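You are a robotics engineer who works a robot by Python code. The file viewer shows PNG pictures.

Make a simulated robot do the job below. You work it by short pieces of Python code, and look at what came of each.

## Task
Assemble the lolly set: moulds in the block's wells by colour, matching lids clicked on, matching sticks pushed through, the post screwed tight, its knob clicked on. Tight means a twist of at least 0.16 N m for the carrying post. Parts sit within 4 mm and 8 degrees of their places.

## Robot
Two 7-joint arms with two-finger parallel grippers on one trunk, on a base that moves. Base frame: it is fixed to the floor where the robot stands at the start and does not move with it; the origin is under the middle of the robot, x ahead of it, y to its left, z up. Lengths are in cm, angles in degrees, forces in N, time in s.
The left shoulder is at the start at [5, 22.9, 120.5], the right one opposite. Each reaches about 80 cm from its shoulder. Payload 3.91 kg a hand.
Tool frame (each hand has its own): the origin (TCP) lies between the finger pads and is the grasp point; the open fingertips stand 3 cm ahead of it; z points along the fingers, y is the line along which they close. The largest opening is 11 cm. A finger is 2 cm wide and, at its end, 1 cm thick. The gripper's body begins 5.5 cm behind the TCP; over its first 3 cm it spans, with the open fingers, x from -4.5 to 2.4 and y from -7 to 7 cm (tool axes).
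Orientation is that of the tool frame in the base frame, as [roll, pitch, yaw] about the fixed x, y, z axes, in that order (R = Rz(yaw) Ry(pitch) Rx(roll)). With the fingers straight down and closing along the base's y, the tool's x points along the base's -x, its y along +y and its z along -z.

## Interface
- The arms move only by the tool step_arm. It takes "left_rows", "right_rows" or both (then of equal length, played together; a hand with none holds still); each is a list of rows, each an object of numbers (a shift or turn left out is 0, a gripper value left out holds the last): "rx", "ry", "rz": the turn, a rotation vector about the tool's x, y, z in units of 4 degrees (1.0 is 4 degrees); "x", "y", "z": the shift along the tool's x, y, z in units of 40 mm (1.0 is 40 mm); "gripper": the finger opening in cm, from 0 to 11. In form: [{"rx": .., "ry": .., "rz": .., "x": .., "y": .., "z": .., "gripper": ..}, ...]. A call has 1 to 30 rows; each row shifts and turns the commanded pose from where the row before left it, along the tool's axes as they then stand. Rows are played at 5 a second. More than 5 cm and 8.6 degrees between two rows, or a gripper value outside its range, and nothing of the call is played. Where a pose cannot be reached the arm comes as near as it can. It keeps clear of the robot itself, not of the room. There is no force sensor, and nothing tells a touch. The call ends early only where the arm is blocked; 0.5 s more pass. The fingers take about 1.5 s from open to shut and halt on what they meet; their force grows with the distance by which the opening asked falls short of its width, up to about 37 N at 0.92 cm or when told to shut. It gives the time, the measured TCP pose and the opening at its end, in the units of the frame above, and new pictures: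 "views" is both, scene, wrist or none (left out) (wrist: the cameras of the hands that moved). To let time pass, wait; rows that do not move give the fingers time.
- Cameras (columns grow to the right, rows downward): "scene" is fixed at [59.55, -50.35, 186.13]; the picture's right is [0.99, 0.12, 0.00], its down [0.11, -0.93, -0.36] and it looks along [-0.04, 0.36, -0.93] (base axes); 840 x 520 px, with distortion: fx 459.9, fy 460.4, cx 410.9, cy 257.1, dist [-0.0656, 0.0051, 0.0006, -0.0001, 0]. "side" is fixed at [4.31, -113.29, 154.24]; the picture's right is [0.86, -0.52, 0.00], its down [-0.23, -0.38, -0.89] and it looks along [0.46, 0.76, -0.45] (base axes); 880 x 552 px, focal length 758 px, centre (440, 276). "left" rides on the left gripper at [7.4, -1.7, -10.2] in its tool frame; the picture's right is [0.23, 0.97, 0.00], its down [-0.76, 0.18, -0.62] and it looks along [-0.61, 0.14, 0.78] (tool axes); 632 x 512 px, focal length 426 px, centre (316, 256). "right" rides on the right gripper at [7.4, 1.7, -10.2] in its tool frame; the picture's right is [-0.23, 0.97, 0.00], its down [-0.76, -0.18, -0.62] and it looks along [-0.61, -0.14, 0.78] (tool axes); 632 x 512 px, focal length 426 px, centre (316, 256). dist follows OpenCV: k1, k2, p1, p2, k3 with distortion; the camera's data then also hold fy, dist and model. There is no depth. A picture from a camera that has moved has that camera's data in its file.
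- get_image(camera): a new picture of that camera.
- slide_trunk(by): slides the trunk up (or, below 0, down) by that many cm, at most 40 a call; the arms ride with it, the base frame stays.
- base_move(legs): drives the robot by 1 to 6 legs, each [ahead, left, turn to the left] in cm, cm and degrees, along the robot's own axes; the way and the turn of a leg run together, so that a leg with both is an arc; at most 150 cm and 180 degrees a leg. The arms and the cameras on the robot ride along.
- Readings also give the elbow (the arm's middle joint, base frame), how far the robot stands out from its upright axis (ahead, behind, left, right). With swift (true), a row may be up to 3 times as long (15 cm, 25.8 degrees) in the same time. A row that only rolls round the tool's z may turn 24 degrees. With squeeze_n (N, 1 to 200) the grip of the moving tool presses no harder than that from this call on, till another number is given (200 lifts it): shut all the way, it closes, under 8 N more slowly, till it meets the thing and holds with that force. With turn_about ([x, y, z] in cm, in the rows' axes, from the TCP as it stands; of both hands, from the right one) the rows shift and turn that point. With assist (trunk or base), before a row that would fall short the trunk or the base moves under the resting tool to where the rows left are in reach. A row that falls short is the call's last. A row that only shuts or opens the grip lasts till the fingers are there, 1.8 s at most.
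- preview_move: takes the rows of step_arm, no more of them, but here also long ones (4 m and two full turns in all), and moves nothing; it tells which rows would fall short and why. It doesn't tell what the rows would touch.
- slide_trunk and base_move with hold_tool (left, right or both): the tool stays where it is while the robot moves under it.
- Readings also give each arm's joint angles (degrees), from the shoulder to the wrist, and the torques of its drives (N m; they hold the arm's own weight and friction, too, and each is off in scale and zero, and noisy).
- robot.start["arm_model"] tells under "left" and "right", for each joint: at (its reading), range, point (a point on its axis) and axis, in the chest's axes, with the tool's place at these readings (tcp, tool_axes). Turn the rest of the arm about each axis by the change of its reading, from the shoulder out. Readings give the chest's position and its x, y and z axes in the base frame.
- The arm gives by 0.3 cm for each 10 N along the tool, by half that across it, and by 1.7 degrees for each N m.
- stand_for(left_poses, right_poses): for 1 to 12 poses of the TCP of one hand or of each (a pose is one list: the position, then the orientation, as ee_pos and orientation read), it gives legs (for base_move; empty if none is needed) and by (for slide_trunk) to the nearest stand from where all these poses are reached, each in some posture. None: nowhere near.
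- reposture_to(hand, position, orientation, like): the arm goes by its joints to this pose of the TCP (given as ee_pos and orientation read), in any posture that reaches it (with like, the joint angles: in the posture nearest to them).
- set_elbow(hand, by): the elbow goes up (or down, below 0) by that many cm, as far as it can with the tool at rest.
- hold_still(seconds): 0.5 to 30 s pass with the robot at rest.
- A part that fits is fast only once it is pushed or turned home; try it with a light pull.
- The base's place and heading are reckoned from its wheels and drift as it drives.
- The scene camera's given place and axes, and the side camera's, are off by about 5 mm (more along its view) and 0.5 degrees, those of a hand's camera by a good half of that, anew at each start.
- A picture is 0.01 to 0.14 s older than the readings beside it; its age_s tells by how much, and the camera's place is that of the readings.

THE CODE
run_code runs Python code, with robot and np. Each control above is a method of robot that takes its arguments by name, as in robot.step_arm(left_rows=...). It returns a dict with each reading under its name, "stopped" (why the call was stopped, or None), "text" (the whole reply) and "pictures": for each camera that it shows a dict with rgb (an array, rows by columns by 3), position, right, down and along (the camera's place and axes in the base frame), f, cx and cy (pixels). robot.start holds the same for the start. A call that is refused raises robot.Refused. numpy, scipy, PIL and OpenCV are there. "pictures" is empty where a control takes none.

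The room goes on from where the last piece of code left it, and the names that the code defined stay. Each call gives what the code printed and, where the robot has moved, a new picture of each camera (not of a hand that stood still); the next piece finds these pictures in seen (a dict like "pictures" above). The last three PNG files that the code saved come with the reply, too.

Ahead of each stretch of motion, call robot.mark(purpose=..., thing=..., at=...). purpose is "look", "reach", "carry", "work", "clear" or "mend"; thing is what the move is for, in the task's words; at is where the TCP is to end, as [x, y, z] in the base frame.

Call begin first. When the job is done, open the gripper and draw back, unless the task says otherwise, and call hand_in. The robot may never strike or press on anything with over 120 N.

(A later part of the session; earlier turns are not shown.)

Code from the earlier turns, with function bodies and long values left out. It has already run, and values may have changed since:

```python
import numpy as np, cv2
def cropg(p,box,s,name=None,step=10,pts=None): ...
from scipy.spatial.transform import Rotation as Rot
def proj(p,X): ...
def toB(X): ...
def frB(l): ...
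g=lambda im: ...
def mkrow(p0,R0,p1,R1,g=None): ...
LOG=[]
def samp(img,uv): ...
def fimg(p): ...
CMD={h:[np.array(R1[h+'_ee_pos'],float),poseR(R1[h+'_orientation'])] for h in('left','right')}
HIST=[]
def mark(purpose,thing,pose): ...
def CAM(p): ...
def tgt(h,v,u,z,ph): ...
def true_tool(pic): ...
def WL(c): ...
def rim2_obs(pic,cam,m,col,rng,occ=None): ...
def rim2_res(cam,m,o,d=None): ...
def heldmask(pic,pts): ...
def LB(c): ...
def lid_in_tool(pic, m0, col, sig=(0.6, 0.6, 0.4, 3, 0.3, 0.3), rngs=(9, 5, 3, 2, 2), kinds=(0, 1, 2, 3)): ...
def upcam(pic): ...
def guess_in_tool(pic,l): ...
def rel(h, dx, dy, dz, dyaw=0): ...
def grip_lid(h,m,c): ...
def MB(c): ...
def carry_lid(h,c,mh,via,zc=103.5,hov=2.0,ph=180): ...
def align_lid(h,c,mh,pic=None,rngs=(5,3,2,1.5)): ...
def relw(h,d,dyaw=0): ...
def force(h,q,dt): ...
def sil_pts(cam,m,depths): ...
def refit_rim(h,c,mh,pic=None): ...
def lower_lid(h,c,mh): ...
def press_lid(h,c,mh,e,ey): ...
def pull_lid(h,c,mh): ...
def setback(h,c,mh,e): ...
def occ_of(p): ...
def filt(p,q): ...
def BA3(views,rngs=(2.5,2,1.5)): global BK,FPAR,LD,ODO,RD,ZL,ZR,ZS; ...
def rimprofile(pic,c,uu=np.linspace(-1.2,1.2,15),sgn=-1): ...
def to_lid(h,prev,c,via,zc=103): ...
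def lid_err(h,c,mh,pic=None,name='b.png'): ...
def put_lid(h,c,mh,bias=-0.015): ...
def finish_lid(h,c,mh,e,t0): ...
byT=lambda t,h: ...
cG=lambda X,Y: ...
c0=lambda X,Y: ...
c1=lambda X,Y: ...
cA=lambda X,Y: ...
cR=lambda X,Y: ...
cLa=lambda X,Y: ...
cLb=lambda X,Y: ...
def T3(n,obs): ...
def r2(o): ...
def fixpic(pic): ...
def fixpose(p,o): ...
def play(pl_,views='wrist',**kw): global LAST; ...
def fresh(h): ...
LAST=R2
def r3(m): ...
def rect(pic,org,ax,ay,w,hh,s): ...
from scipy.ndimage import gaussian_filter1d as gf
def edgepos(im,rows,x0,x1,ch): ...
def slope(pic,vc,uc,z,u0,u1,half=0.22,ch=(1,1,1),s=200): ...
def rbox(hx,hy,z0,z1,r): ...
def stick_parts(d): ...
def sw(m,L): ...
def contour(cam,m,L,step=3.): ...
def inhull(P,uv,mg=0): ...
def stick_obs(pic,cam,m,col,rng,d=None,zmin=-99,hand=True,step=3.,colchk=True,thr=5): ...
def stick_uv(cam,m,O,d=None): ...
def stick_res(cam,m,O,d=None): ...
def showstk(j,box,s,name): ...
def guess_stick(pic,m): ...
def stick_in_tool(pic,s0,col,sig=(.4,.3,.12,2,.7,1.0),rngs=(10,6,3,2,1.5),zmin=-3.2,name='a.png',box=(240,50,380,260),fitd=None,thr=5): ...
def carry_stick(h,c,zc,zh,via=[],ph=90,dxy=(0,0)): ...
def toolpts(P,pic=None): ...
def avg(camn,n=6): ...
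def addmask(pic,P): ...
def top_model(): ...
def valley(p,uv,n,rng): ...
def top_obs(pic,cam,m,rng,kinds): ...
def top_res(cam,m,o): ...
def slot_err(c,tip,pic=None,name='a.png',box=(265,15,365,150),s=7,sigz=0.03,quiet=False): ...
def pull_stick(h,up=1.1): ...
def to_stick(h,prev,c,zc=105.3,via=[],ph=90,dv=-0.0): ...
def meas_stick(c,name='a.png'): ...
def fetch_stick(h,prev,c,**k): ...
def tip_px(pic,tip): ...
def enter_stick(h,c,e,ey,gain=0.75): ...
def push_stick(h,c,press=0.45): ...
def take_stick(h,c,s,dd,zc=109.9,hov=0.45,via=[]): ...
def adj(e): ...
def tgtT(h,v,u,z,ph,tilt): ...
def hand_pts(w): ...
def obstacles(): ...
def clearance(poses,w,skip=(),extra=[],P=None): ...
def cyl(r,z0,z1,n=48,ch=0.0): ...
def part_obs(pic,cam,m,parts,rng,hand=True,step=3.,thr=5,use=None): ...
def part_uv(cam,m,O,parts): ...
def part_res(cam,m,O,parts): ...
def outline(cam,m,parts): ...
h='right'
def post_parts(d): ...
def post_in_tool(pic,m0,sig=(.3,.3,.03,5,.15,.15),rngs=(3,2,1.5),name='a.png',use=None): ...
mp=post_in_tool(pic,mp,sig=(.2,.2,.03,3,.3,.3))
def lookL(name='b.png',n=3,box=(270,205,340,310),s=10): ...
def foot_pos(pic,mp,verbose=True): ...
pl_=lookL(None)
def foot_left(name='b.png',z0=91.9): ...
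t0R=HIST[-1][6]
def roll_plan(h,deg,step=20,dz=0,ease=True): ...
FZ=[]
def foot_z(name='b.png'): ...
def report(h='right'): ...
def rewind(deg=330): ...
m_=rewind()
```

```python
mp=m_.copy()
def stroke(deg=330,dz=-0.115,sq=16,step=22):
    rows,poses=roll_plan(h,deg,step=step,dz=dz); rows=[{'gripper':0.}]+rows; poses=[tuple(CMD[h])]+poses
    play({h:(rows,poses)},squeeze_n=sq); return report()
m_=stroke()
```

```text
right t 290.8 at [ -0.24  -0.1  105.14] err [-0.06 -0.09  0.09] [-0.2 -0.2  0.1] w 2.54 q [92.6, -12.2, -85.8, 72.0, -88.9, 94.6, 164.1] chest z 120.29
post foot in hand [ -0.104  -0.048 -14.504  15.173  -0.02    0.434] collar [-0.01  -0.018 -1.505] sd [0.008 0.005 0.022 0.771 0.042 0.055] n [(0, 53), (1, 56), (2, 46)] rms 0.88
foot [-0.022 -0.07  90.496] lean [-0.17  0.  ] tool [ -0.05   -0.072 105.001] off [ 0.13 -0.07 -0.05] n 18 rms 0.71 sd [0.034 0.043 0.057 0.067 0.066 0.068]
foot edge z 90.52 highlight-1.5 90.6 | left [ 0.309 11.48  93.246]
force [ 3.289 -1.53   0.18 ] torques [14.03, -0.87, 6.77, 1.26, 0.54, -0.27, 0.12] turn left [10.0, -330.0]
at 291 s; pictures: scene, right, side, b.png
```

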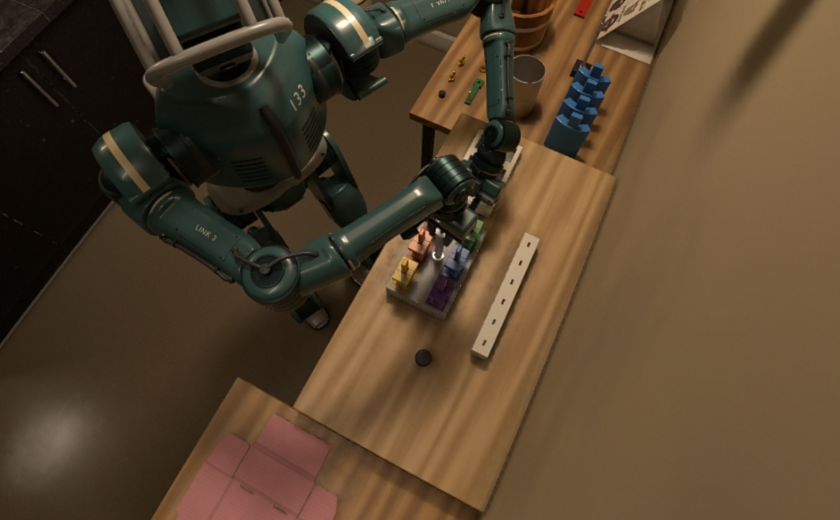

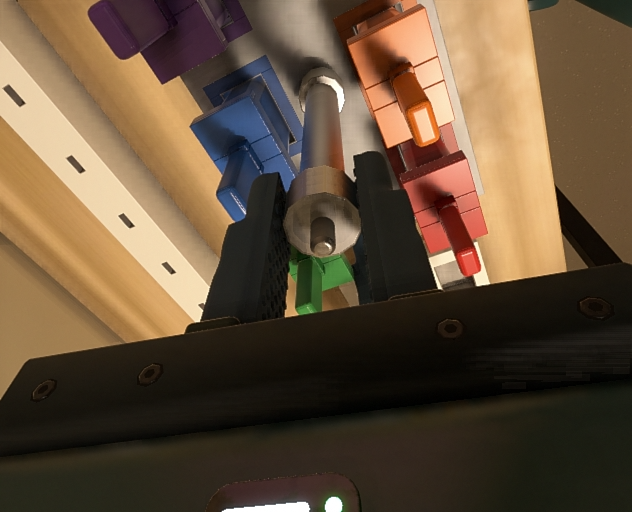

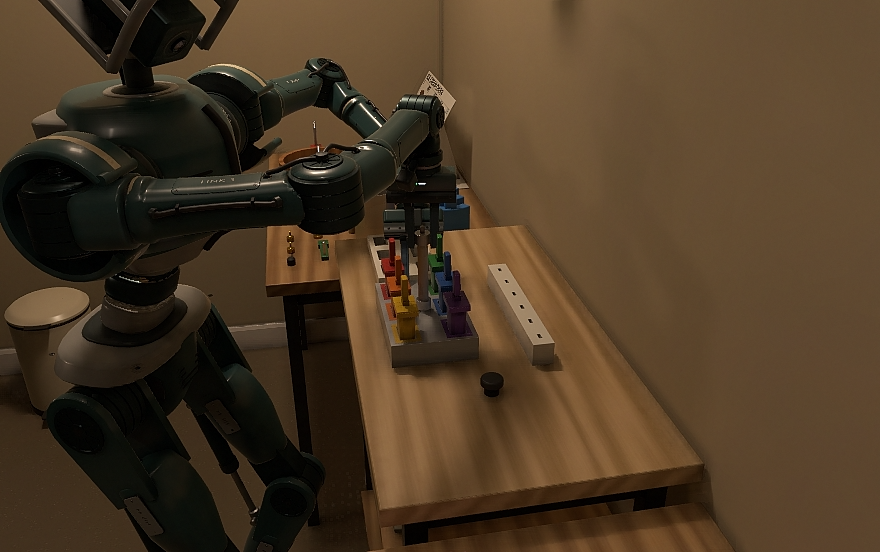

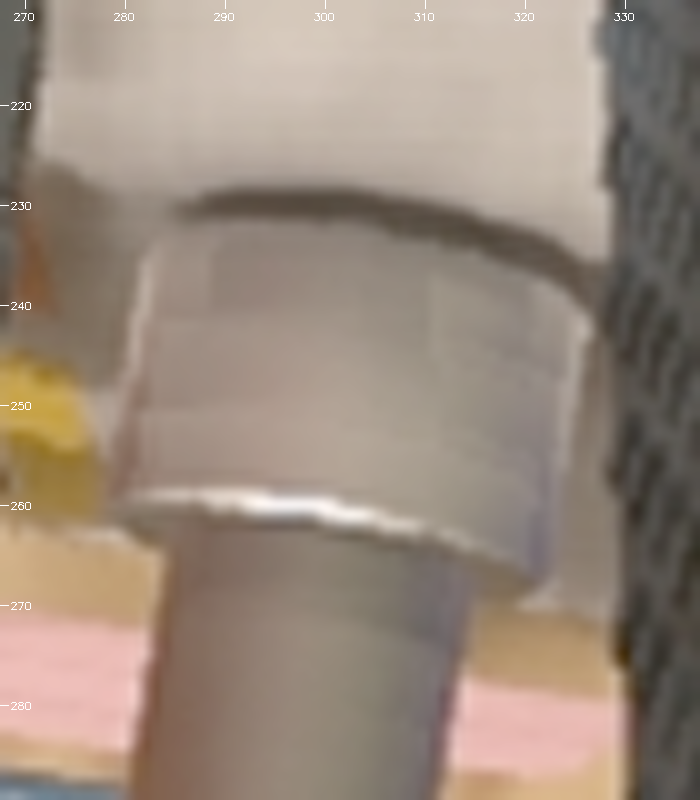

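```python
mp=m_-[0,0,0.2,0,0,0]; mp[[0,1,4,5]]=0
m_=rewind(); c_=sw(m_,np.array([0,0,13.])); assert np.abs(c_[:2]).max()<0.15
mp=m_.copy(); m_=stroke()
```

```text
right t 294.7 at [ -0.14   0.12 105.19] err [0.03 0.13 0.14] [-0.1 -0.4  0.3] w 3.61 q [92.8, -12.1, -85.8, 72.4, -88.8, 94.2, -165.9] chest z 120.28
post foot in hand [  0.122  -0.029 -14.609  13.22   -0.289  -0.002] collar [ 0.106  0.035 -1.609] sd [0.007 0.005 0.017 0.535 0.03  0.046] n [(0, 54), (1, 54), (2, 96)] rms 0.72
foot [-0.063 -0.064 90.621] lean [-0.1  -0.02] tool [ -0.051   0.035 105.23 ] off [0.13 0.04 0.18] n 30 rms 0.4 sd [0.034 0.034 0.031 0.066 0.061 0.056]
foot edge z 90.525 highlight-1.5 90.61 | left [ 0.31  11.478 93.253]
torques [14.29, 0.21, 6.31, 0.46, -0.06, -0.06, 0.11]
right t 299.3 at [ -0.18   0.04 104.98] err [-0.    0.05  0.04] [-0.2 -0.4 -0. ] w 2.53 q [91.5, -12.1, -85.3, 72.2, -90.2, 94.7, 164.2] chest z 120.59
post foot in hand [  0.022  -0.08  -14.605  15.047  -0.242   0.224] collar [ 0.056 -0.014 -1.605] sd [0.009 0.005 0.022 0.773 0.042 0.056] n [(0, 49), (1, 56), (2, 47)] rms 0.87
foot [-0.042 -0.068 90.462] lean [-0.05  0.07] tool [ -0.035   0.008 105.067] off [0.14 0.01 0.13] n 16 rms 0.3 sd [0.034 0.041 0.057 0.066 0.065 0.068]
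foot edge z 90.425 highlight-1.5 90.485 | left [ 0.304 11.483 93.245]
force [ 1.91  -0.486  5.053] torques [12.39, -0.03, 5.23, 0.7, 0.29, 0.0, 0.11] turn left [0.0, -330.0]
at 299 s; pictures: scene, side, a.png, b.png
```

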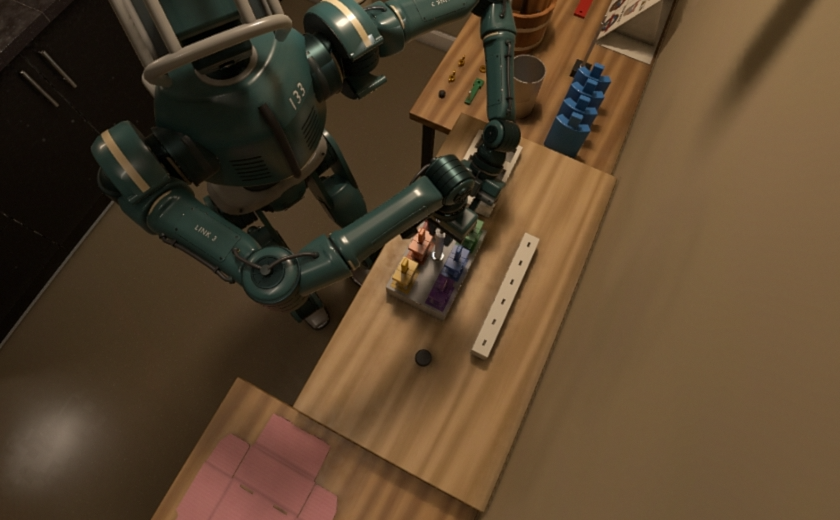

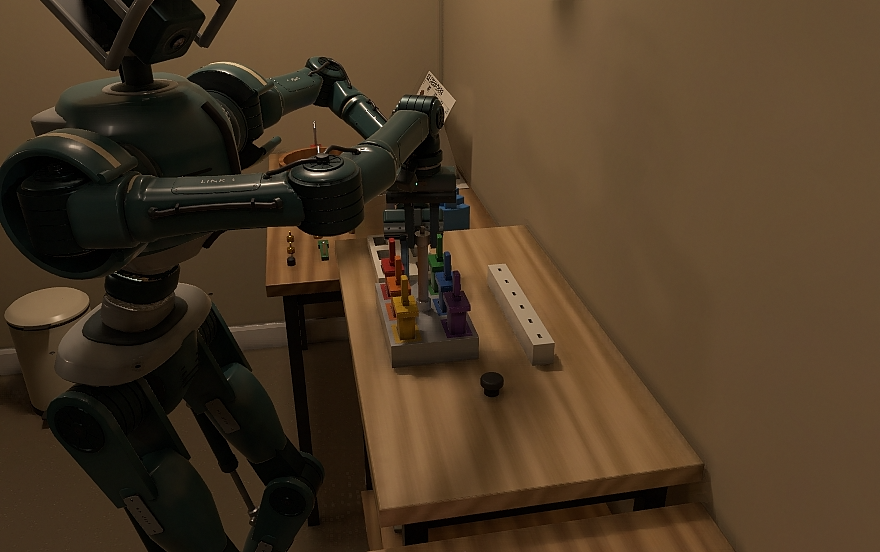

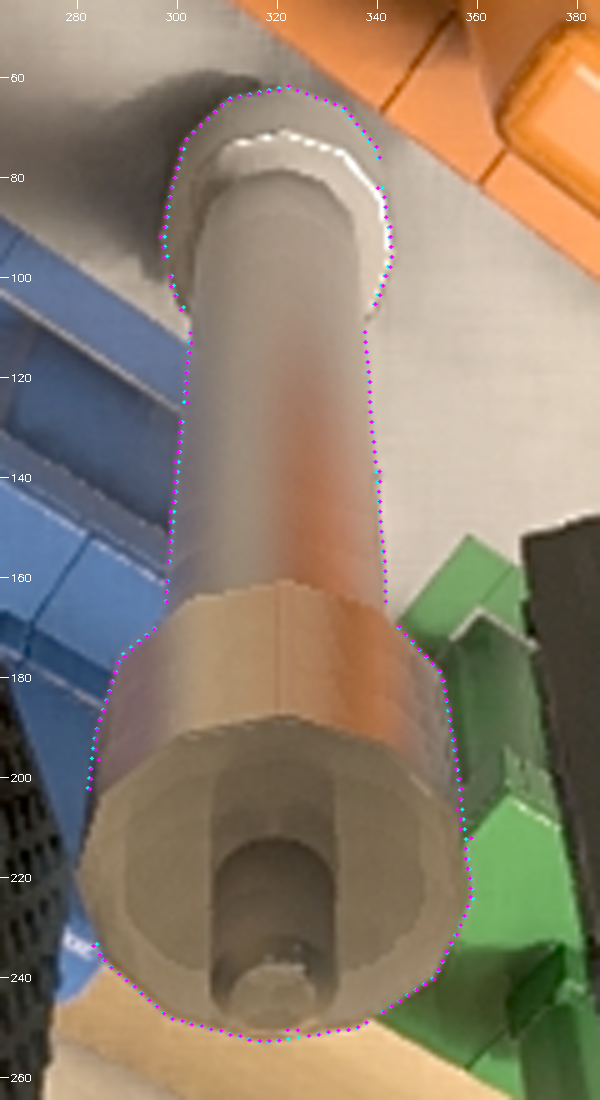

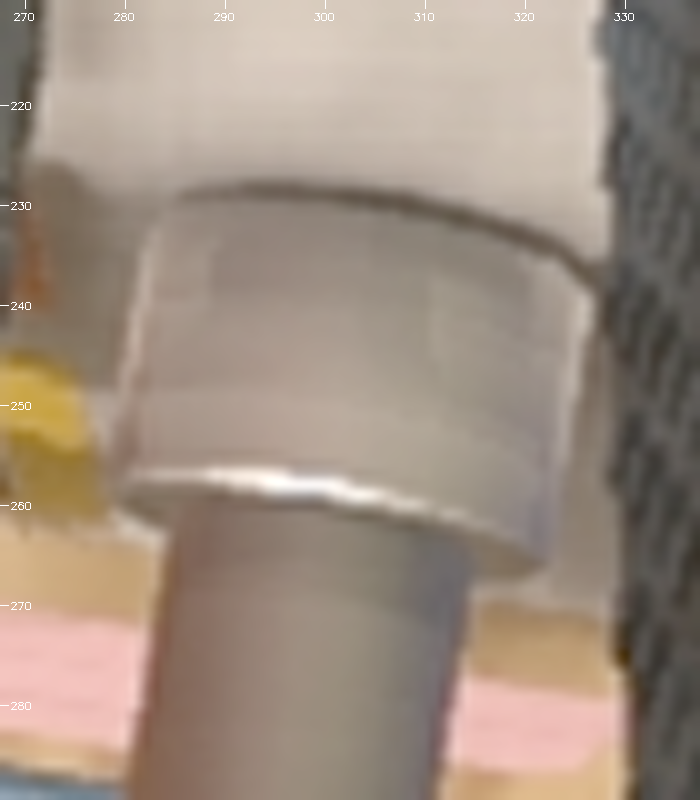

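```python
mp=m_-[0,0,0.2,0,0,0]; mp[[0,1,4,5]]=0
m_=rewind(); c_=sw(m_,np.array([0,0,13.])); assert np.abs(c_[:2]).max()<0.17
mp=m_.copy(); m_=stroke(220,dz=-0.1)
```

```text
right t 303.2 at [ -0.25  -0.03 105.  ] err [-0.07 -0.02  0.06] [0.1 0.1 0.5] w 3.63 q [91.9, -12.0, -85.2, 72.2, -89.4, 94.7, -166.3] chest z 120.2
post foot in hand [ -0.02    0.026 -14.507  13.261   0.167   0.099] collar [ 0.01  -0.006 -1.507] sd [0.008 0.005 0.017 0.551 0.031 0.049] n [(0, 54), (1, 55), (2, 94)] rms 0.85
foot [-0.07  -0.071 90.505] lean [-0.06  0.01] tool [ -0.068  -0.064 105.012] off [ 0.11 -0.06  0.08] n 28 rms 0.39 sd [0.034 0.036 0.034 0.066 0.062 0.058]
foot edge z 90.425 highlight-1.5 90.49 | left [ 0.304 11.474 93.246]
torques [14.7, 0.94, 6.54, 0.43, -0.07, -0.22, 0.12]
right t 307.0 at [  0.12   0.03 104.93] err [0.3  0.04 0.09] [ 0.1 -0.4 -0.2] w 2.54 q [91.8, -12.1, -85.5, 72.2, -89.9, 94.3, 54.5] chest z 120.25
post foot in hand [ -0.103  -0.005 -14.497  13.858   0.246   0.561] collar [ 0.034 -0.028 -1.498] sd [0.01  0.005 0.022 0.761 0.042 0.062] n [(0, 55), (1, 54), (2, 48)] rms 1.22
foot [ 0.045 -0.015 90.38 ] lean [-0.01  0.  ] tool [ -0.012   0.01  104.877] off [0.17 0.02 0.04] n 32 rms 0.78 sd [0.035 0.033 0.034 0.066 0.063 0.053]
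foot edge z 90.42 highlight-1.5 90.415 | left [ 0.301 11.471 93.245]
force [2.255 1.942 1.935] torques [13.46, 0.76, 5.74, 0.8, 0.32, 0.35, 0.15] turn left [110.0, -220.0]
at 307 s; pictures: scene, right, side, a.png, b.png
```

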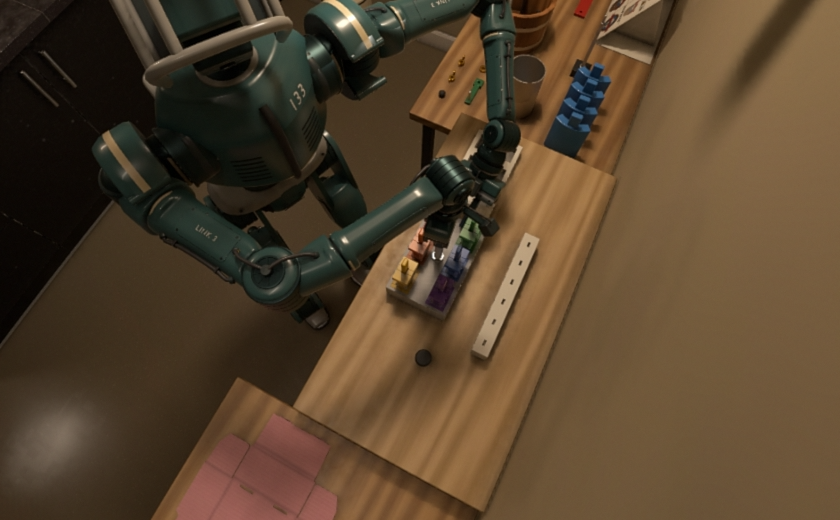

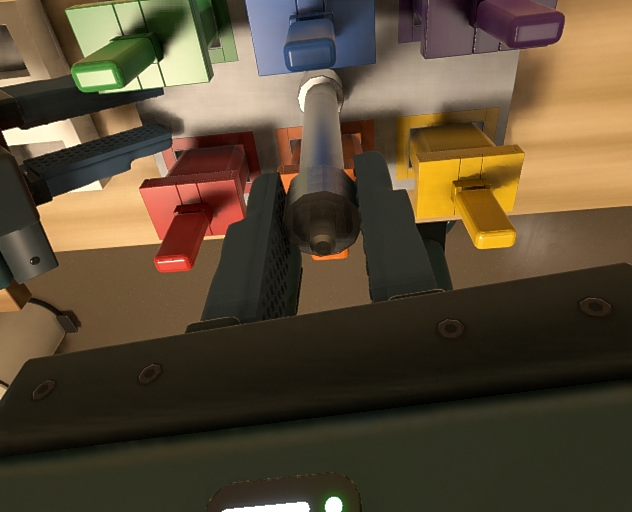

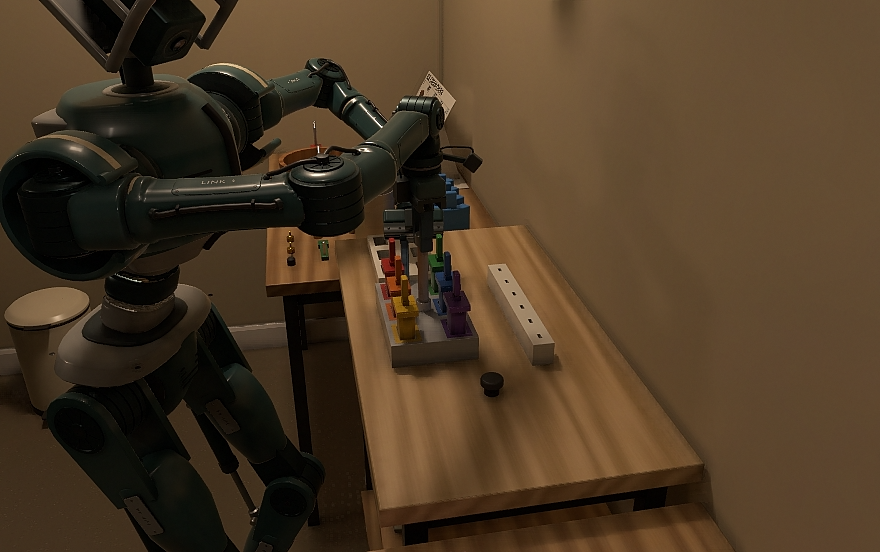

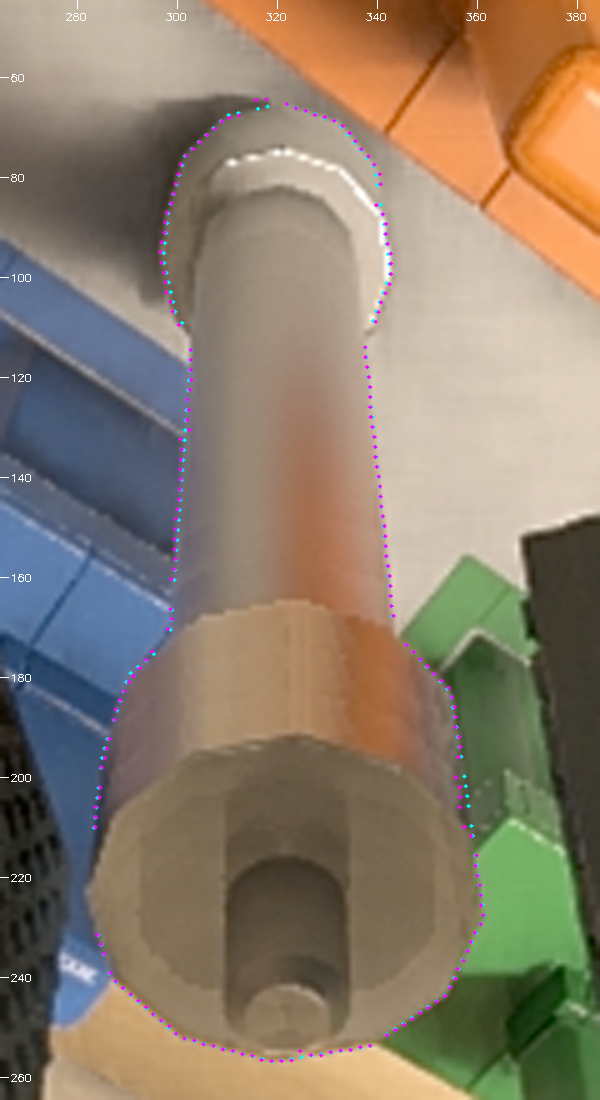

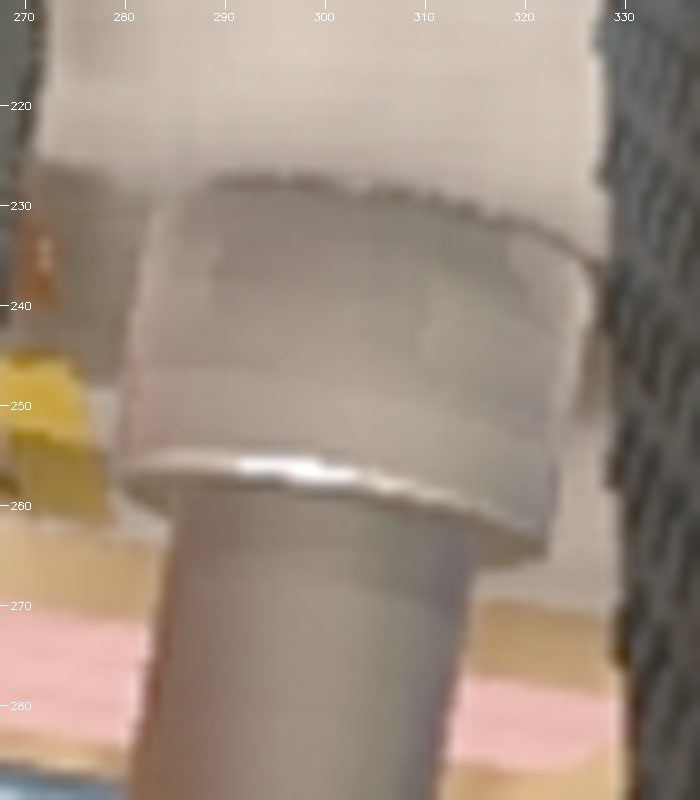

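```python
play({h:roll_plan(h,110,step=16)}); m_=report()
```

```text
right t 308.9 at [ -0.13  -0.02 104.91] err [ 0.05 -0.02  0.07] [-0.3 -0.1 -0. ] w 2.54 q [92.1, -12.2, -85.4, 72.1, -89.6, 94.8, 164.3] chest z 120.15
post foot in hand [ -0.062  -0.058 -14.524  14.943  -0.09    0.407] collar [ 0.022 -0.015 -1.524] sd [0.009 0.005 0.022 0.775 0.042 0.056] n [(0, 50), (1, 56), (2, 47)] rms 0.84
foot [-0.03  -0.055 90.262] lean [-0.08  0.02] tool [ -0.036  -0.02  104.786] off [ 0.14 -0.01 -0.05] n 18 rms 0.33 sd [0.034 0.042 0.053 0.066 0.065 0.068]
foot edge z 90.455 highlight-1.5 90.375 | left [ 0.301 11.473 93.25 ]
force [ 1.752 -0.259 -0.029] torques [14.03, 0.37, 6.89, 0.93, 0.1, -0.13, 0.14] turn left [0.0, -330.0]
at 309 s; pictures: scene, right, side, b.png
```

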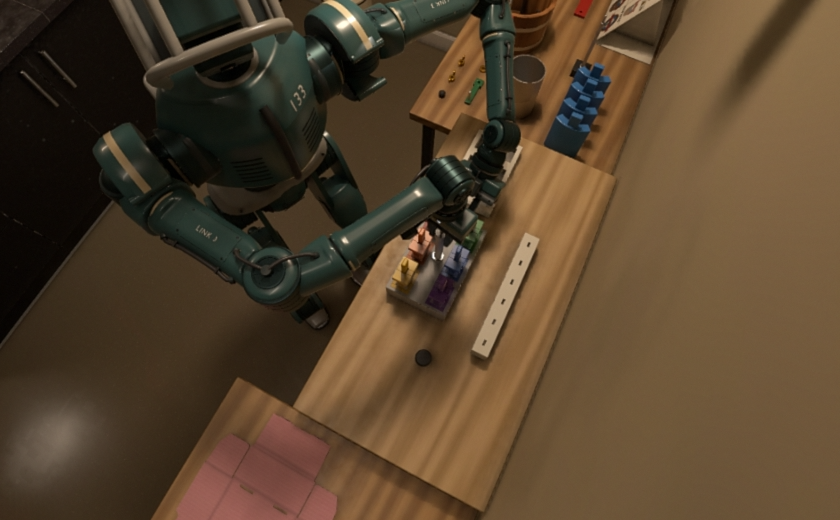

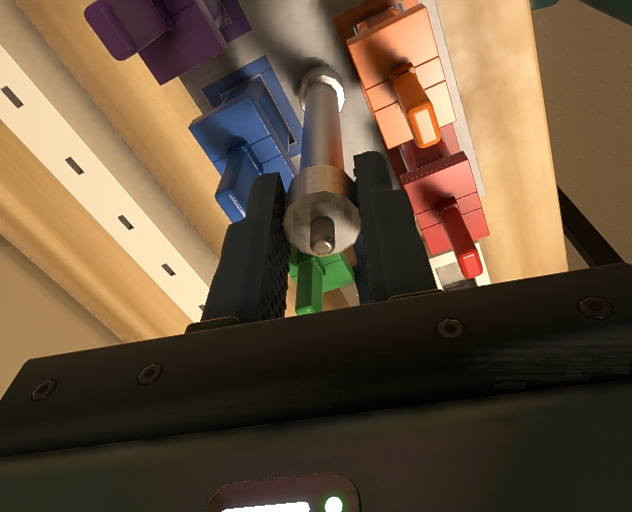

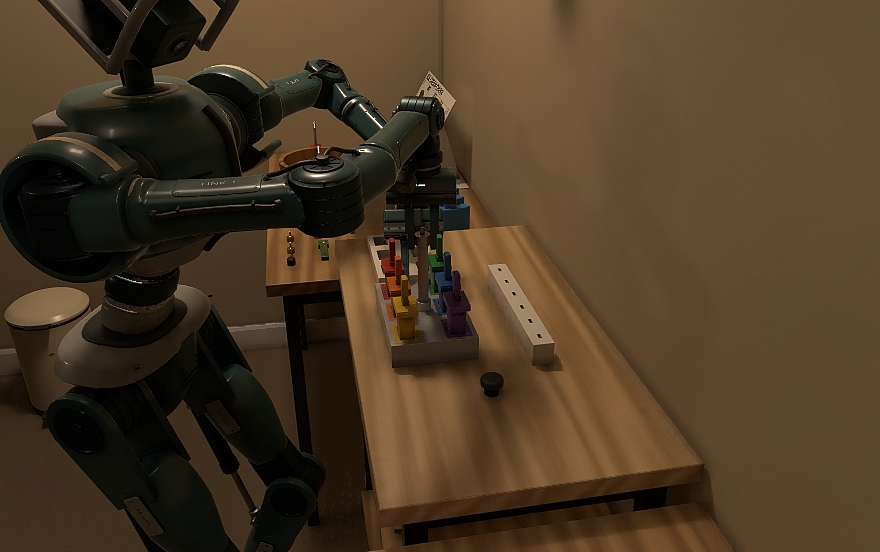

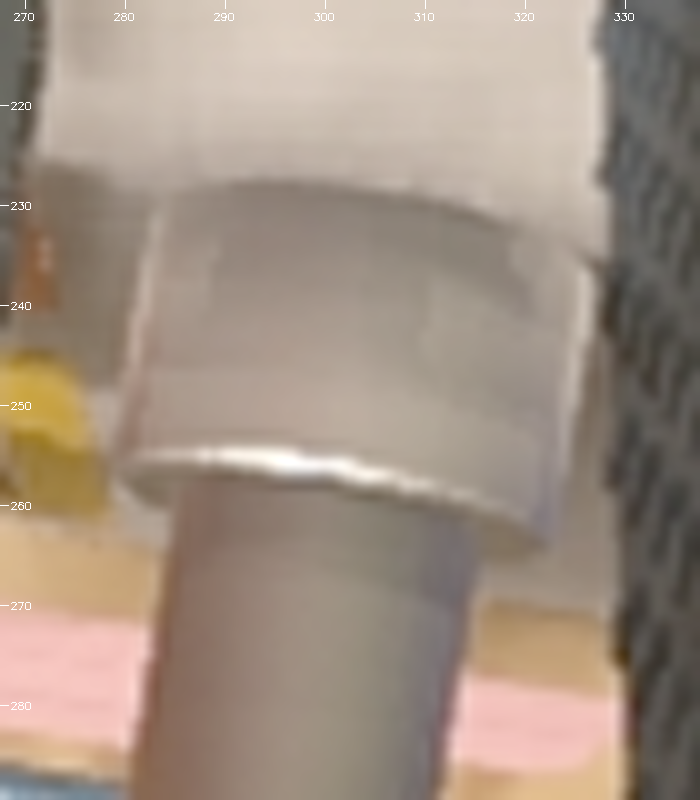

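```python
mp=m_-[0,0,0.2,0,0,0]; mp[[0,1,4,5]]=0
m_=rewind(300); c_=sw(m_,np.array([0,0,13.])); assert np.abs(c_[:2]).max()<0.17
mp=m_.copy(); m_=stroke(90,dz=-0.1,step=15)
```

```text
right t 312.6 at [ -0.12  -0.07 104.86] err [ 0.06 -0.07  0.02] [ 0.3 -0.2  0.3] w 3.65 q [92.4, -11.7, -85.9, 72.5, -88.9, 93.9, -136.1] chest z 120.18
post foot in hand [  0.047  -0.048 -14.45   12.979   0.365  -0.009] collar [ 0.063 -0.129 -1.45 ] sd [0.01  0.006 0.016 0.491 0.035 0.056] n [(0, 48), (1, 56), (2, 104)] rms 1.09
foot [-0.027 -0.038 90.386] lean [-0.42  0.15] tool [ -0.028  -0.111 104.836] off [ 0.15 -0.1  -0.  ] n 35 rms 0.29 sd [0.034 0.034 0.041 0.066 0.065 0.054]
foot edge z 90.45 highlight-1.5 90.37 | left [ 0.302 11.474 93.246]
torques [13.93, 0.66, 6.4, 0.24, 0.0, -0.14, 0.14]
right t 315.4 at [ -0.09   0.15 104.75] err [0.09 0.15 0.01] [-0.1 -0.3  0.3] w 2.53 q [91.9, -12.2, -85.6, 72.3, -89.8, 94.5, -45.9] chest z 120.29
post foot in hand [  0.107   0.016 -14.508  12.267   0.174  -0.312] collar [ 0.046 -0.038 -1.508] sd [0.008 0.005 0.022 0.727 0.041 0.057] n [(0, 53), (1, 58), (2, 44)] rms 1.07
foot [-0.021  0.065 90.29 ] lean [0.05 0.  ] tool [ -0.039   0.014 104.798] off [0.14 0.02 0.06] n 30 rms 0.3 sd [0.032 0.036 0.043 0.066 0.064 0.06 ]
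foot edge z 90.48 highlight-1.5 90.375 | left [ 0.136 11.484 93.278]
force [0.918 3.693 1.347] torques [13.99, 1.79, 5.44, 0.31, 0.05, 0.68, 0.15] turn left [210.0, -120.0]
at 315 s; pictures: scene, right, side, a.png, b.png
```

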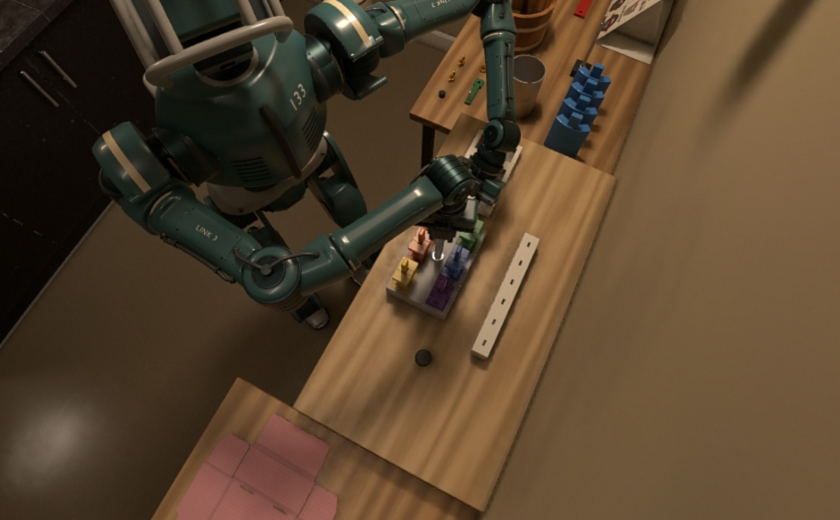

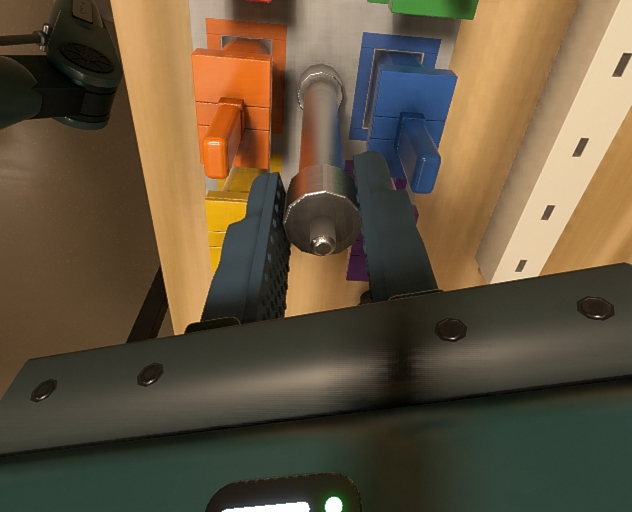

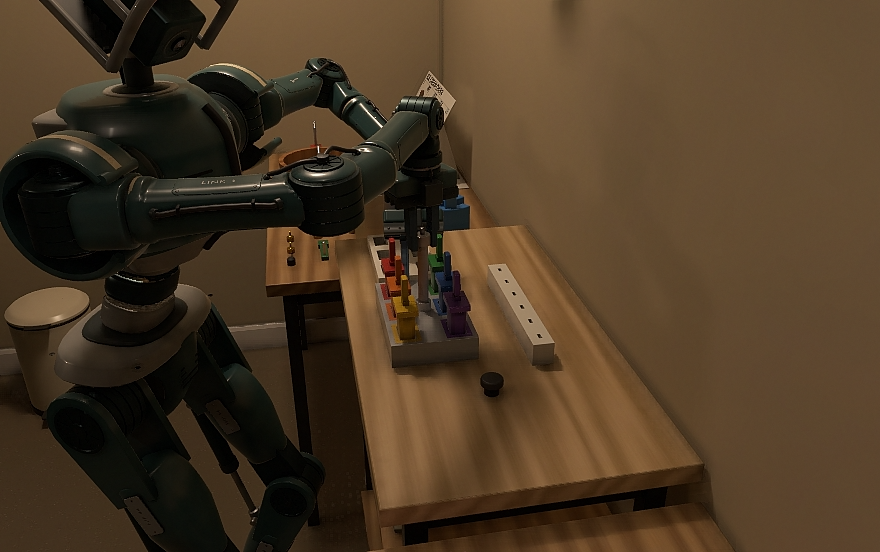

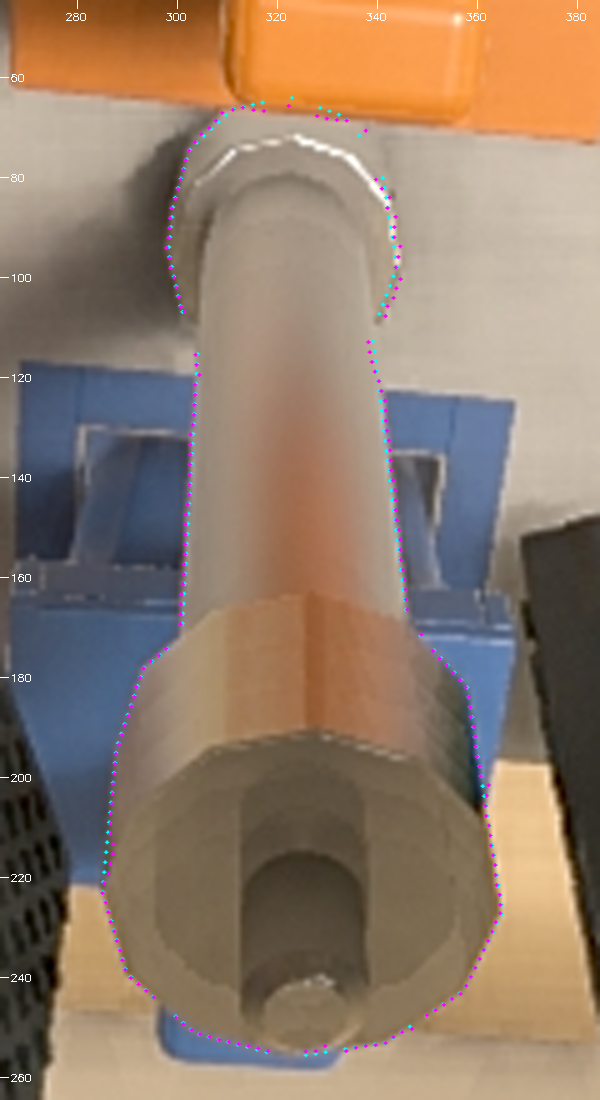

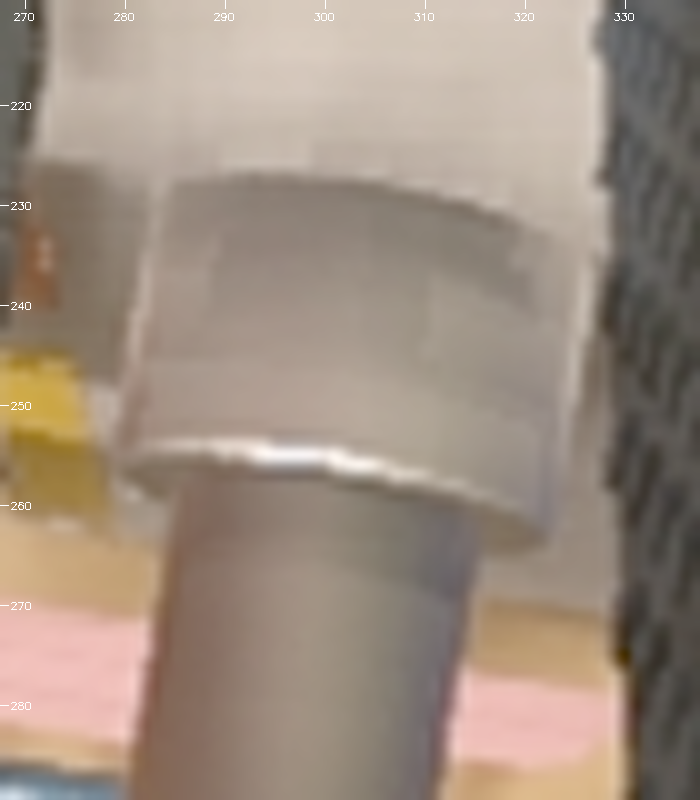

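```python
play({h:roll_plan(h,50,step=12.5)}); m_=report(); print(LAST['left_joint torques'])
```

```text
right t 316.8 at [ -0.15  -0.03 104.83] err [ 0.03 -0.03  0.09] [-0.2 -0.3 -0. ] w 2.58 q [92.2, -12.0, -85.9, 72.4, -89.3, 94.1, 4.4] chest z 120.29
post foot in hand [  0.179   0.028 -14.479   5.303   0.297   0.126] collar [ 0.214 -0.036 -1.48 ] sd [0.008 0.005 0.022 0.731 0.036 0.058] n [(0, 51), (1, 55), (2, 49)] rms 0.85
foot [ 0.049  0.082 90.335] lean [0.09 0.07] tool [ -0.08   -0.06  104.814] off [ 0.1  -0.05  0.08] n 28 rms 0.3 sd [0.033 0.038 0.042 0.066 0.063 0.062]
foot edge z 90.465 highlight-1.5 90.365 | left [ 0.21  11.416 93.271]
force [ 2.825 -0.778  0.334] torques [13.68, -0.21, 6.98, 1.13, 0.47, -0.19, 0.22] turn left [160.0, -170.0]
[3.03, -1.44, 2.08, -0.61, -0.42, -0.11, -0.06]
at 317 s; pictures: scene, right, side, b.png
```

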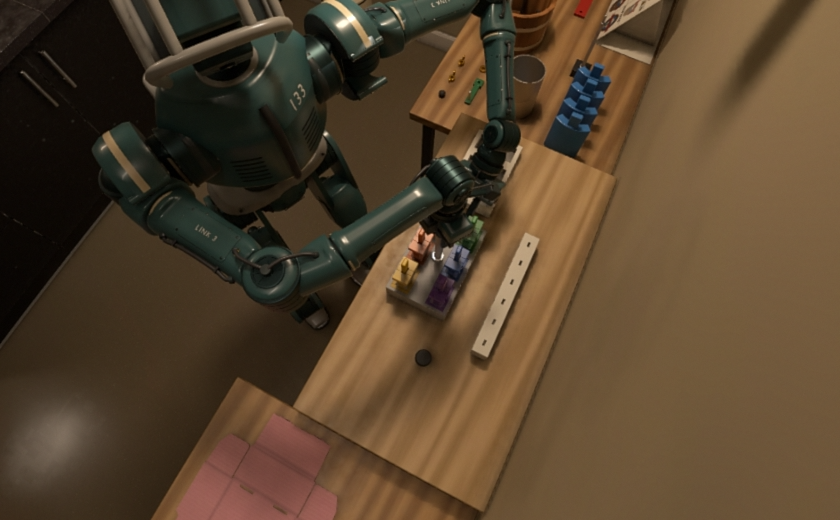

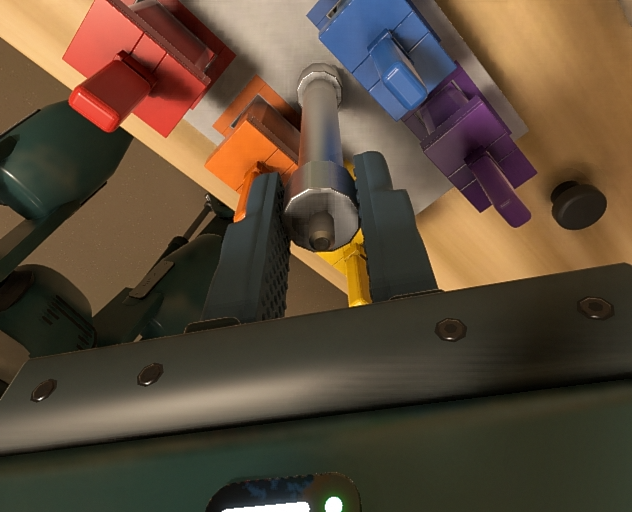

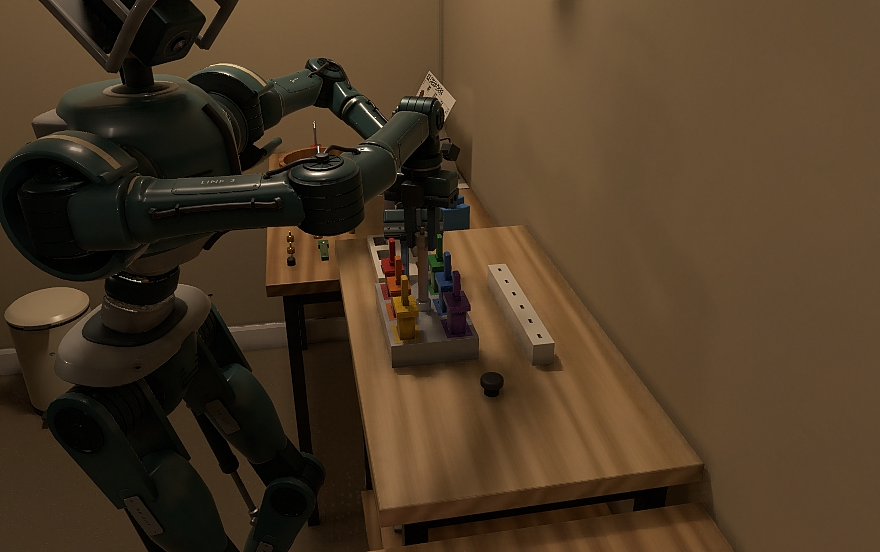

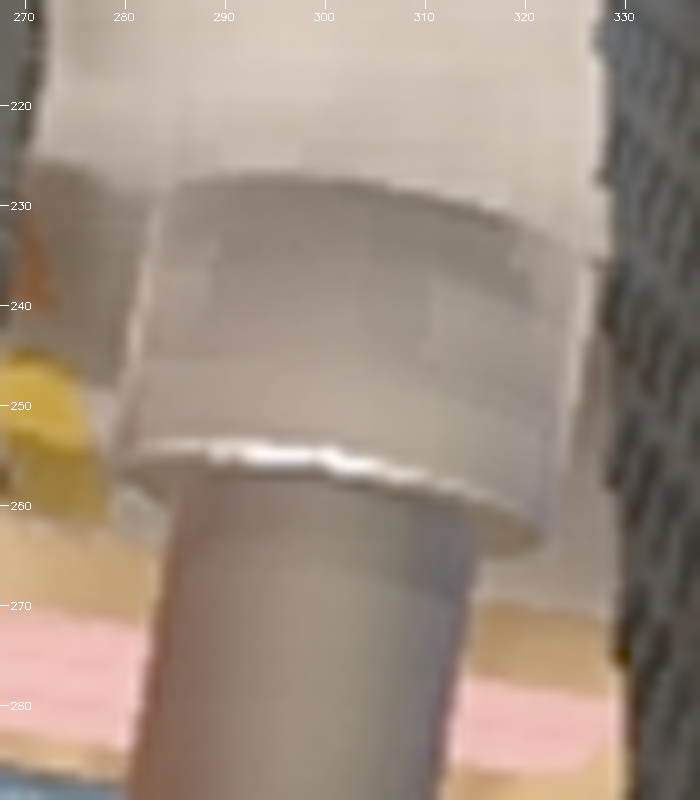

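```python
mp=m_.copy(); mp[3]+=10
play({h:roll_plan(h,13,step=4.4,ease=False)}); m_=report()
print([round(x[6][6],2) for x in HIST if x[0]=='right'][-18:])
```

```text
right t 317.7 at [ -0.11  -0.01 104.81] err [ 0.07 -0.    0.07] [-0.1 -0.1  0.3] w 2.58 q [92.2, -12.1, -86.0, 72.1, -89.1, 94.0, 16.7] chest z 120.29
post foot in hand [  0.112  -0.009 -14.475  17.837   0.129   0.106] collar [ 0.144 -0.03  -1.475] sd [0.008 0.005 0.021 0.742 0.04  0.054] n [(0, 52), (1, 56), (2, 47)] rms 0.86
foot [ 0.069  0.056 90.32 ] lean [0.02 0.04] tool [ -0.053  -0.017 104.794] off [ 0.13 -0.01  0.06] n 36 rms 0.36 sd [0.034 0.034 0.027 0.066 0.062 0.052]
foot edge z 90.475 highlight-1.5 90.375 | left [ 0.211 11.415 93.277]
force [0.94  1.66  2.686] torques [13.23, 1.25, 5.7, 0.43, 0.14, 0.25, 0.28] turn left [150.0, -180.0]
[0.11, 0.12, 0.14, 0.13, 0.05, 0.16, 0.16, 0.13, 0.12, 0.11, 0.11, 0.12, 0.15, 0.14, 0.14, 0.15, 0.22, 0.28]
at 318 s; pictures: scene, right, side, b.png
```

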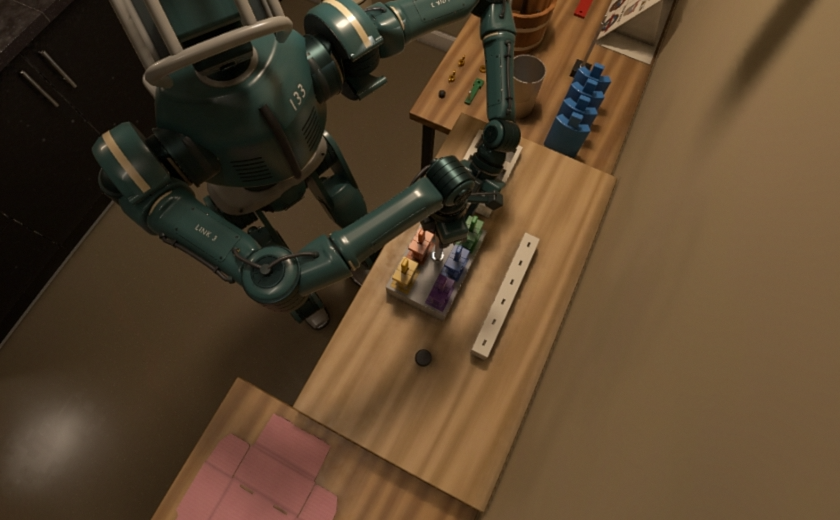

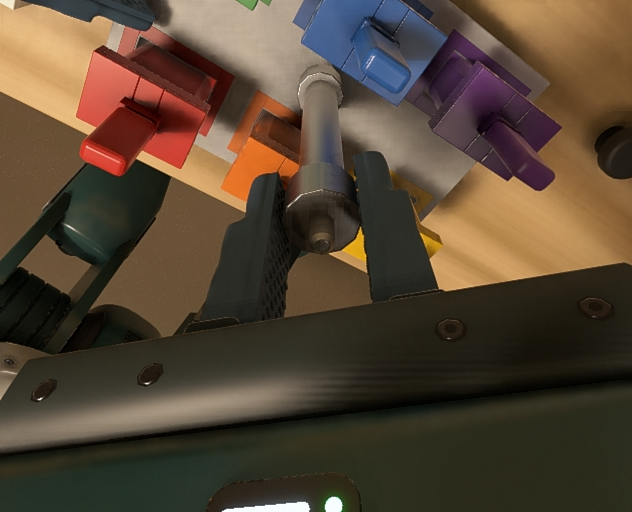

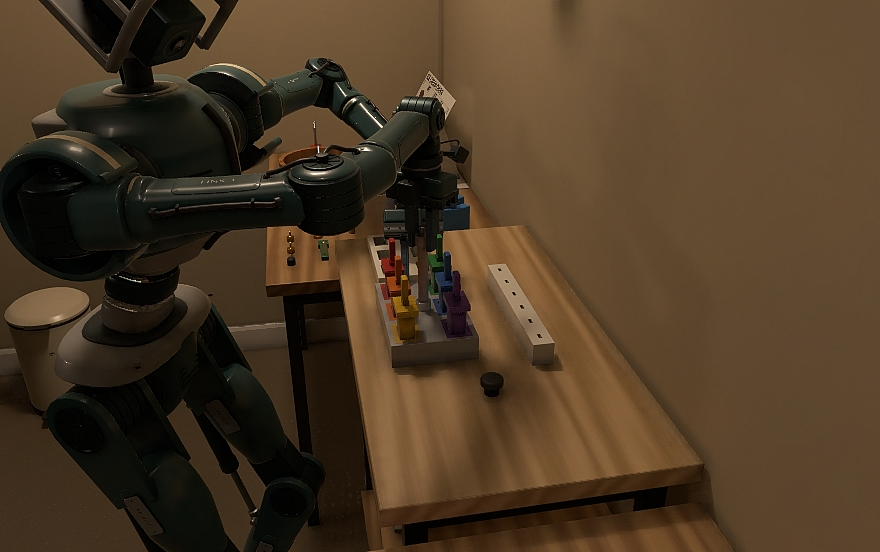

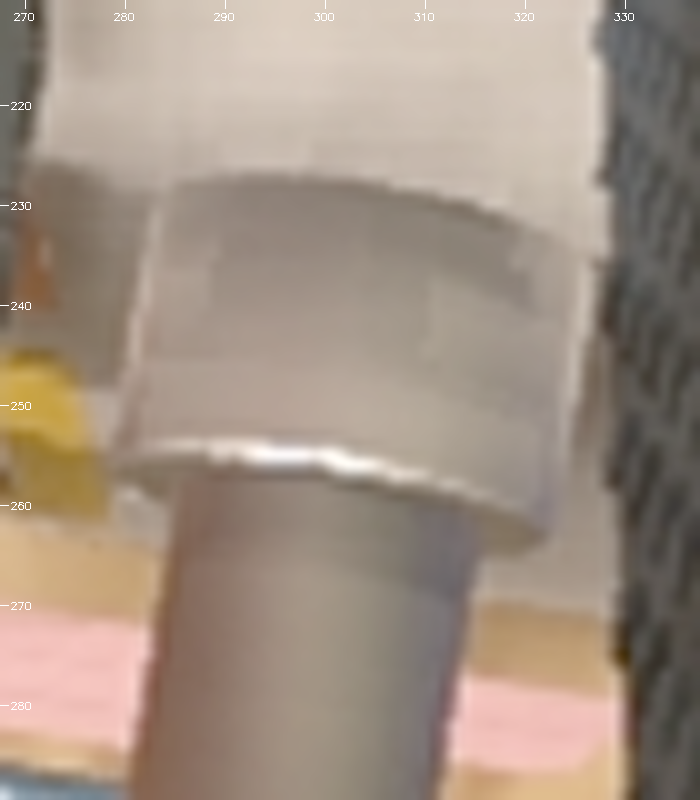

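```python
y0=m_[3]; mp=m_.copy(); mp[3]+=7
rows,poses=roll_plan(h,14,step=3.5,ease=False); rows=[{'gripper':0.}]+rows; poses=[tuple(CMD[h])]+poses
play({h:(rows,poses)},squeeze_n=28); m_=report(); print('slip',m_[3]-y0)
for k in range(3): 
    r=robot.get_image(camera='right'); print(r.keys() if k==0 else '',r.get('right_joint torques'))
```

```text
right t 318.9 at [ -0.15  -0.01 104.8 ] err [ 0.03 -0.    0.06] [ 0.1 -0.1  0.9] w 2.54 q [92.3, -12.1, -86.1, 72.1, -88.9, 93.9, 30.2] chest z 120.27
post foot in hand [  0.148  -0.022 -14.436  23.482   0.284   0.22 ] collar [ 0.22  -0.061 -1.437] sd [0.009 0.005 0.024 0.798 0.052 0.056] n [(0, 53), (1, 55), (2, 42)] rms 1.11
foot [ 0.095  0.032 90.375] lean [ 0.2  -0.01] tool [ -0.083  -0.035 104.811] off [ 0.1  -0.03  0.07] n 36 rms 0.53 sd [0.035 0.033 0.026 0.066 0.062 0.05 ]
foot edge z 90.47 highlight-1.5 90.37 | left [ 0.211 11.417 93.28 ]
force [-0.78  -2.699  2.82 ] torques [13.86, -0.04, 5.84, -0.27, 0.03, -0.28, 0.4] turn left [140.0, -200.0]
slip 5.645287068070385
dict_keys(['stopped', 'text', 'taken', 'pictures']) None
 None
 None
at 319 s; pictures: scene, right, side, b.png
```

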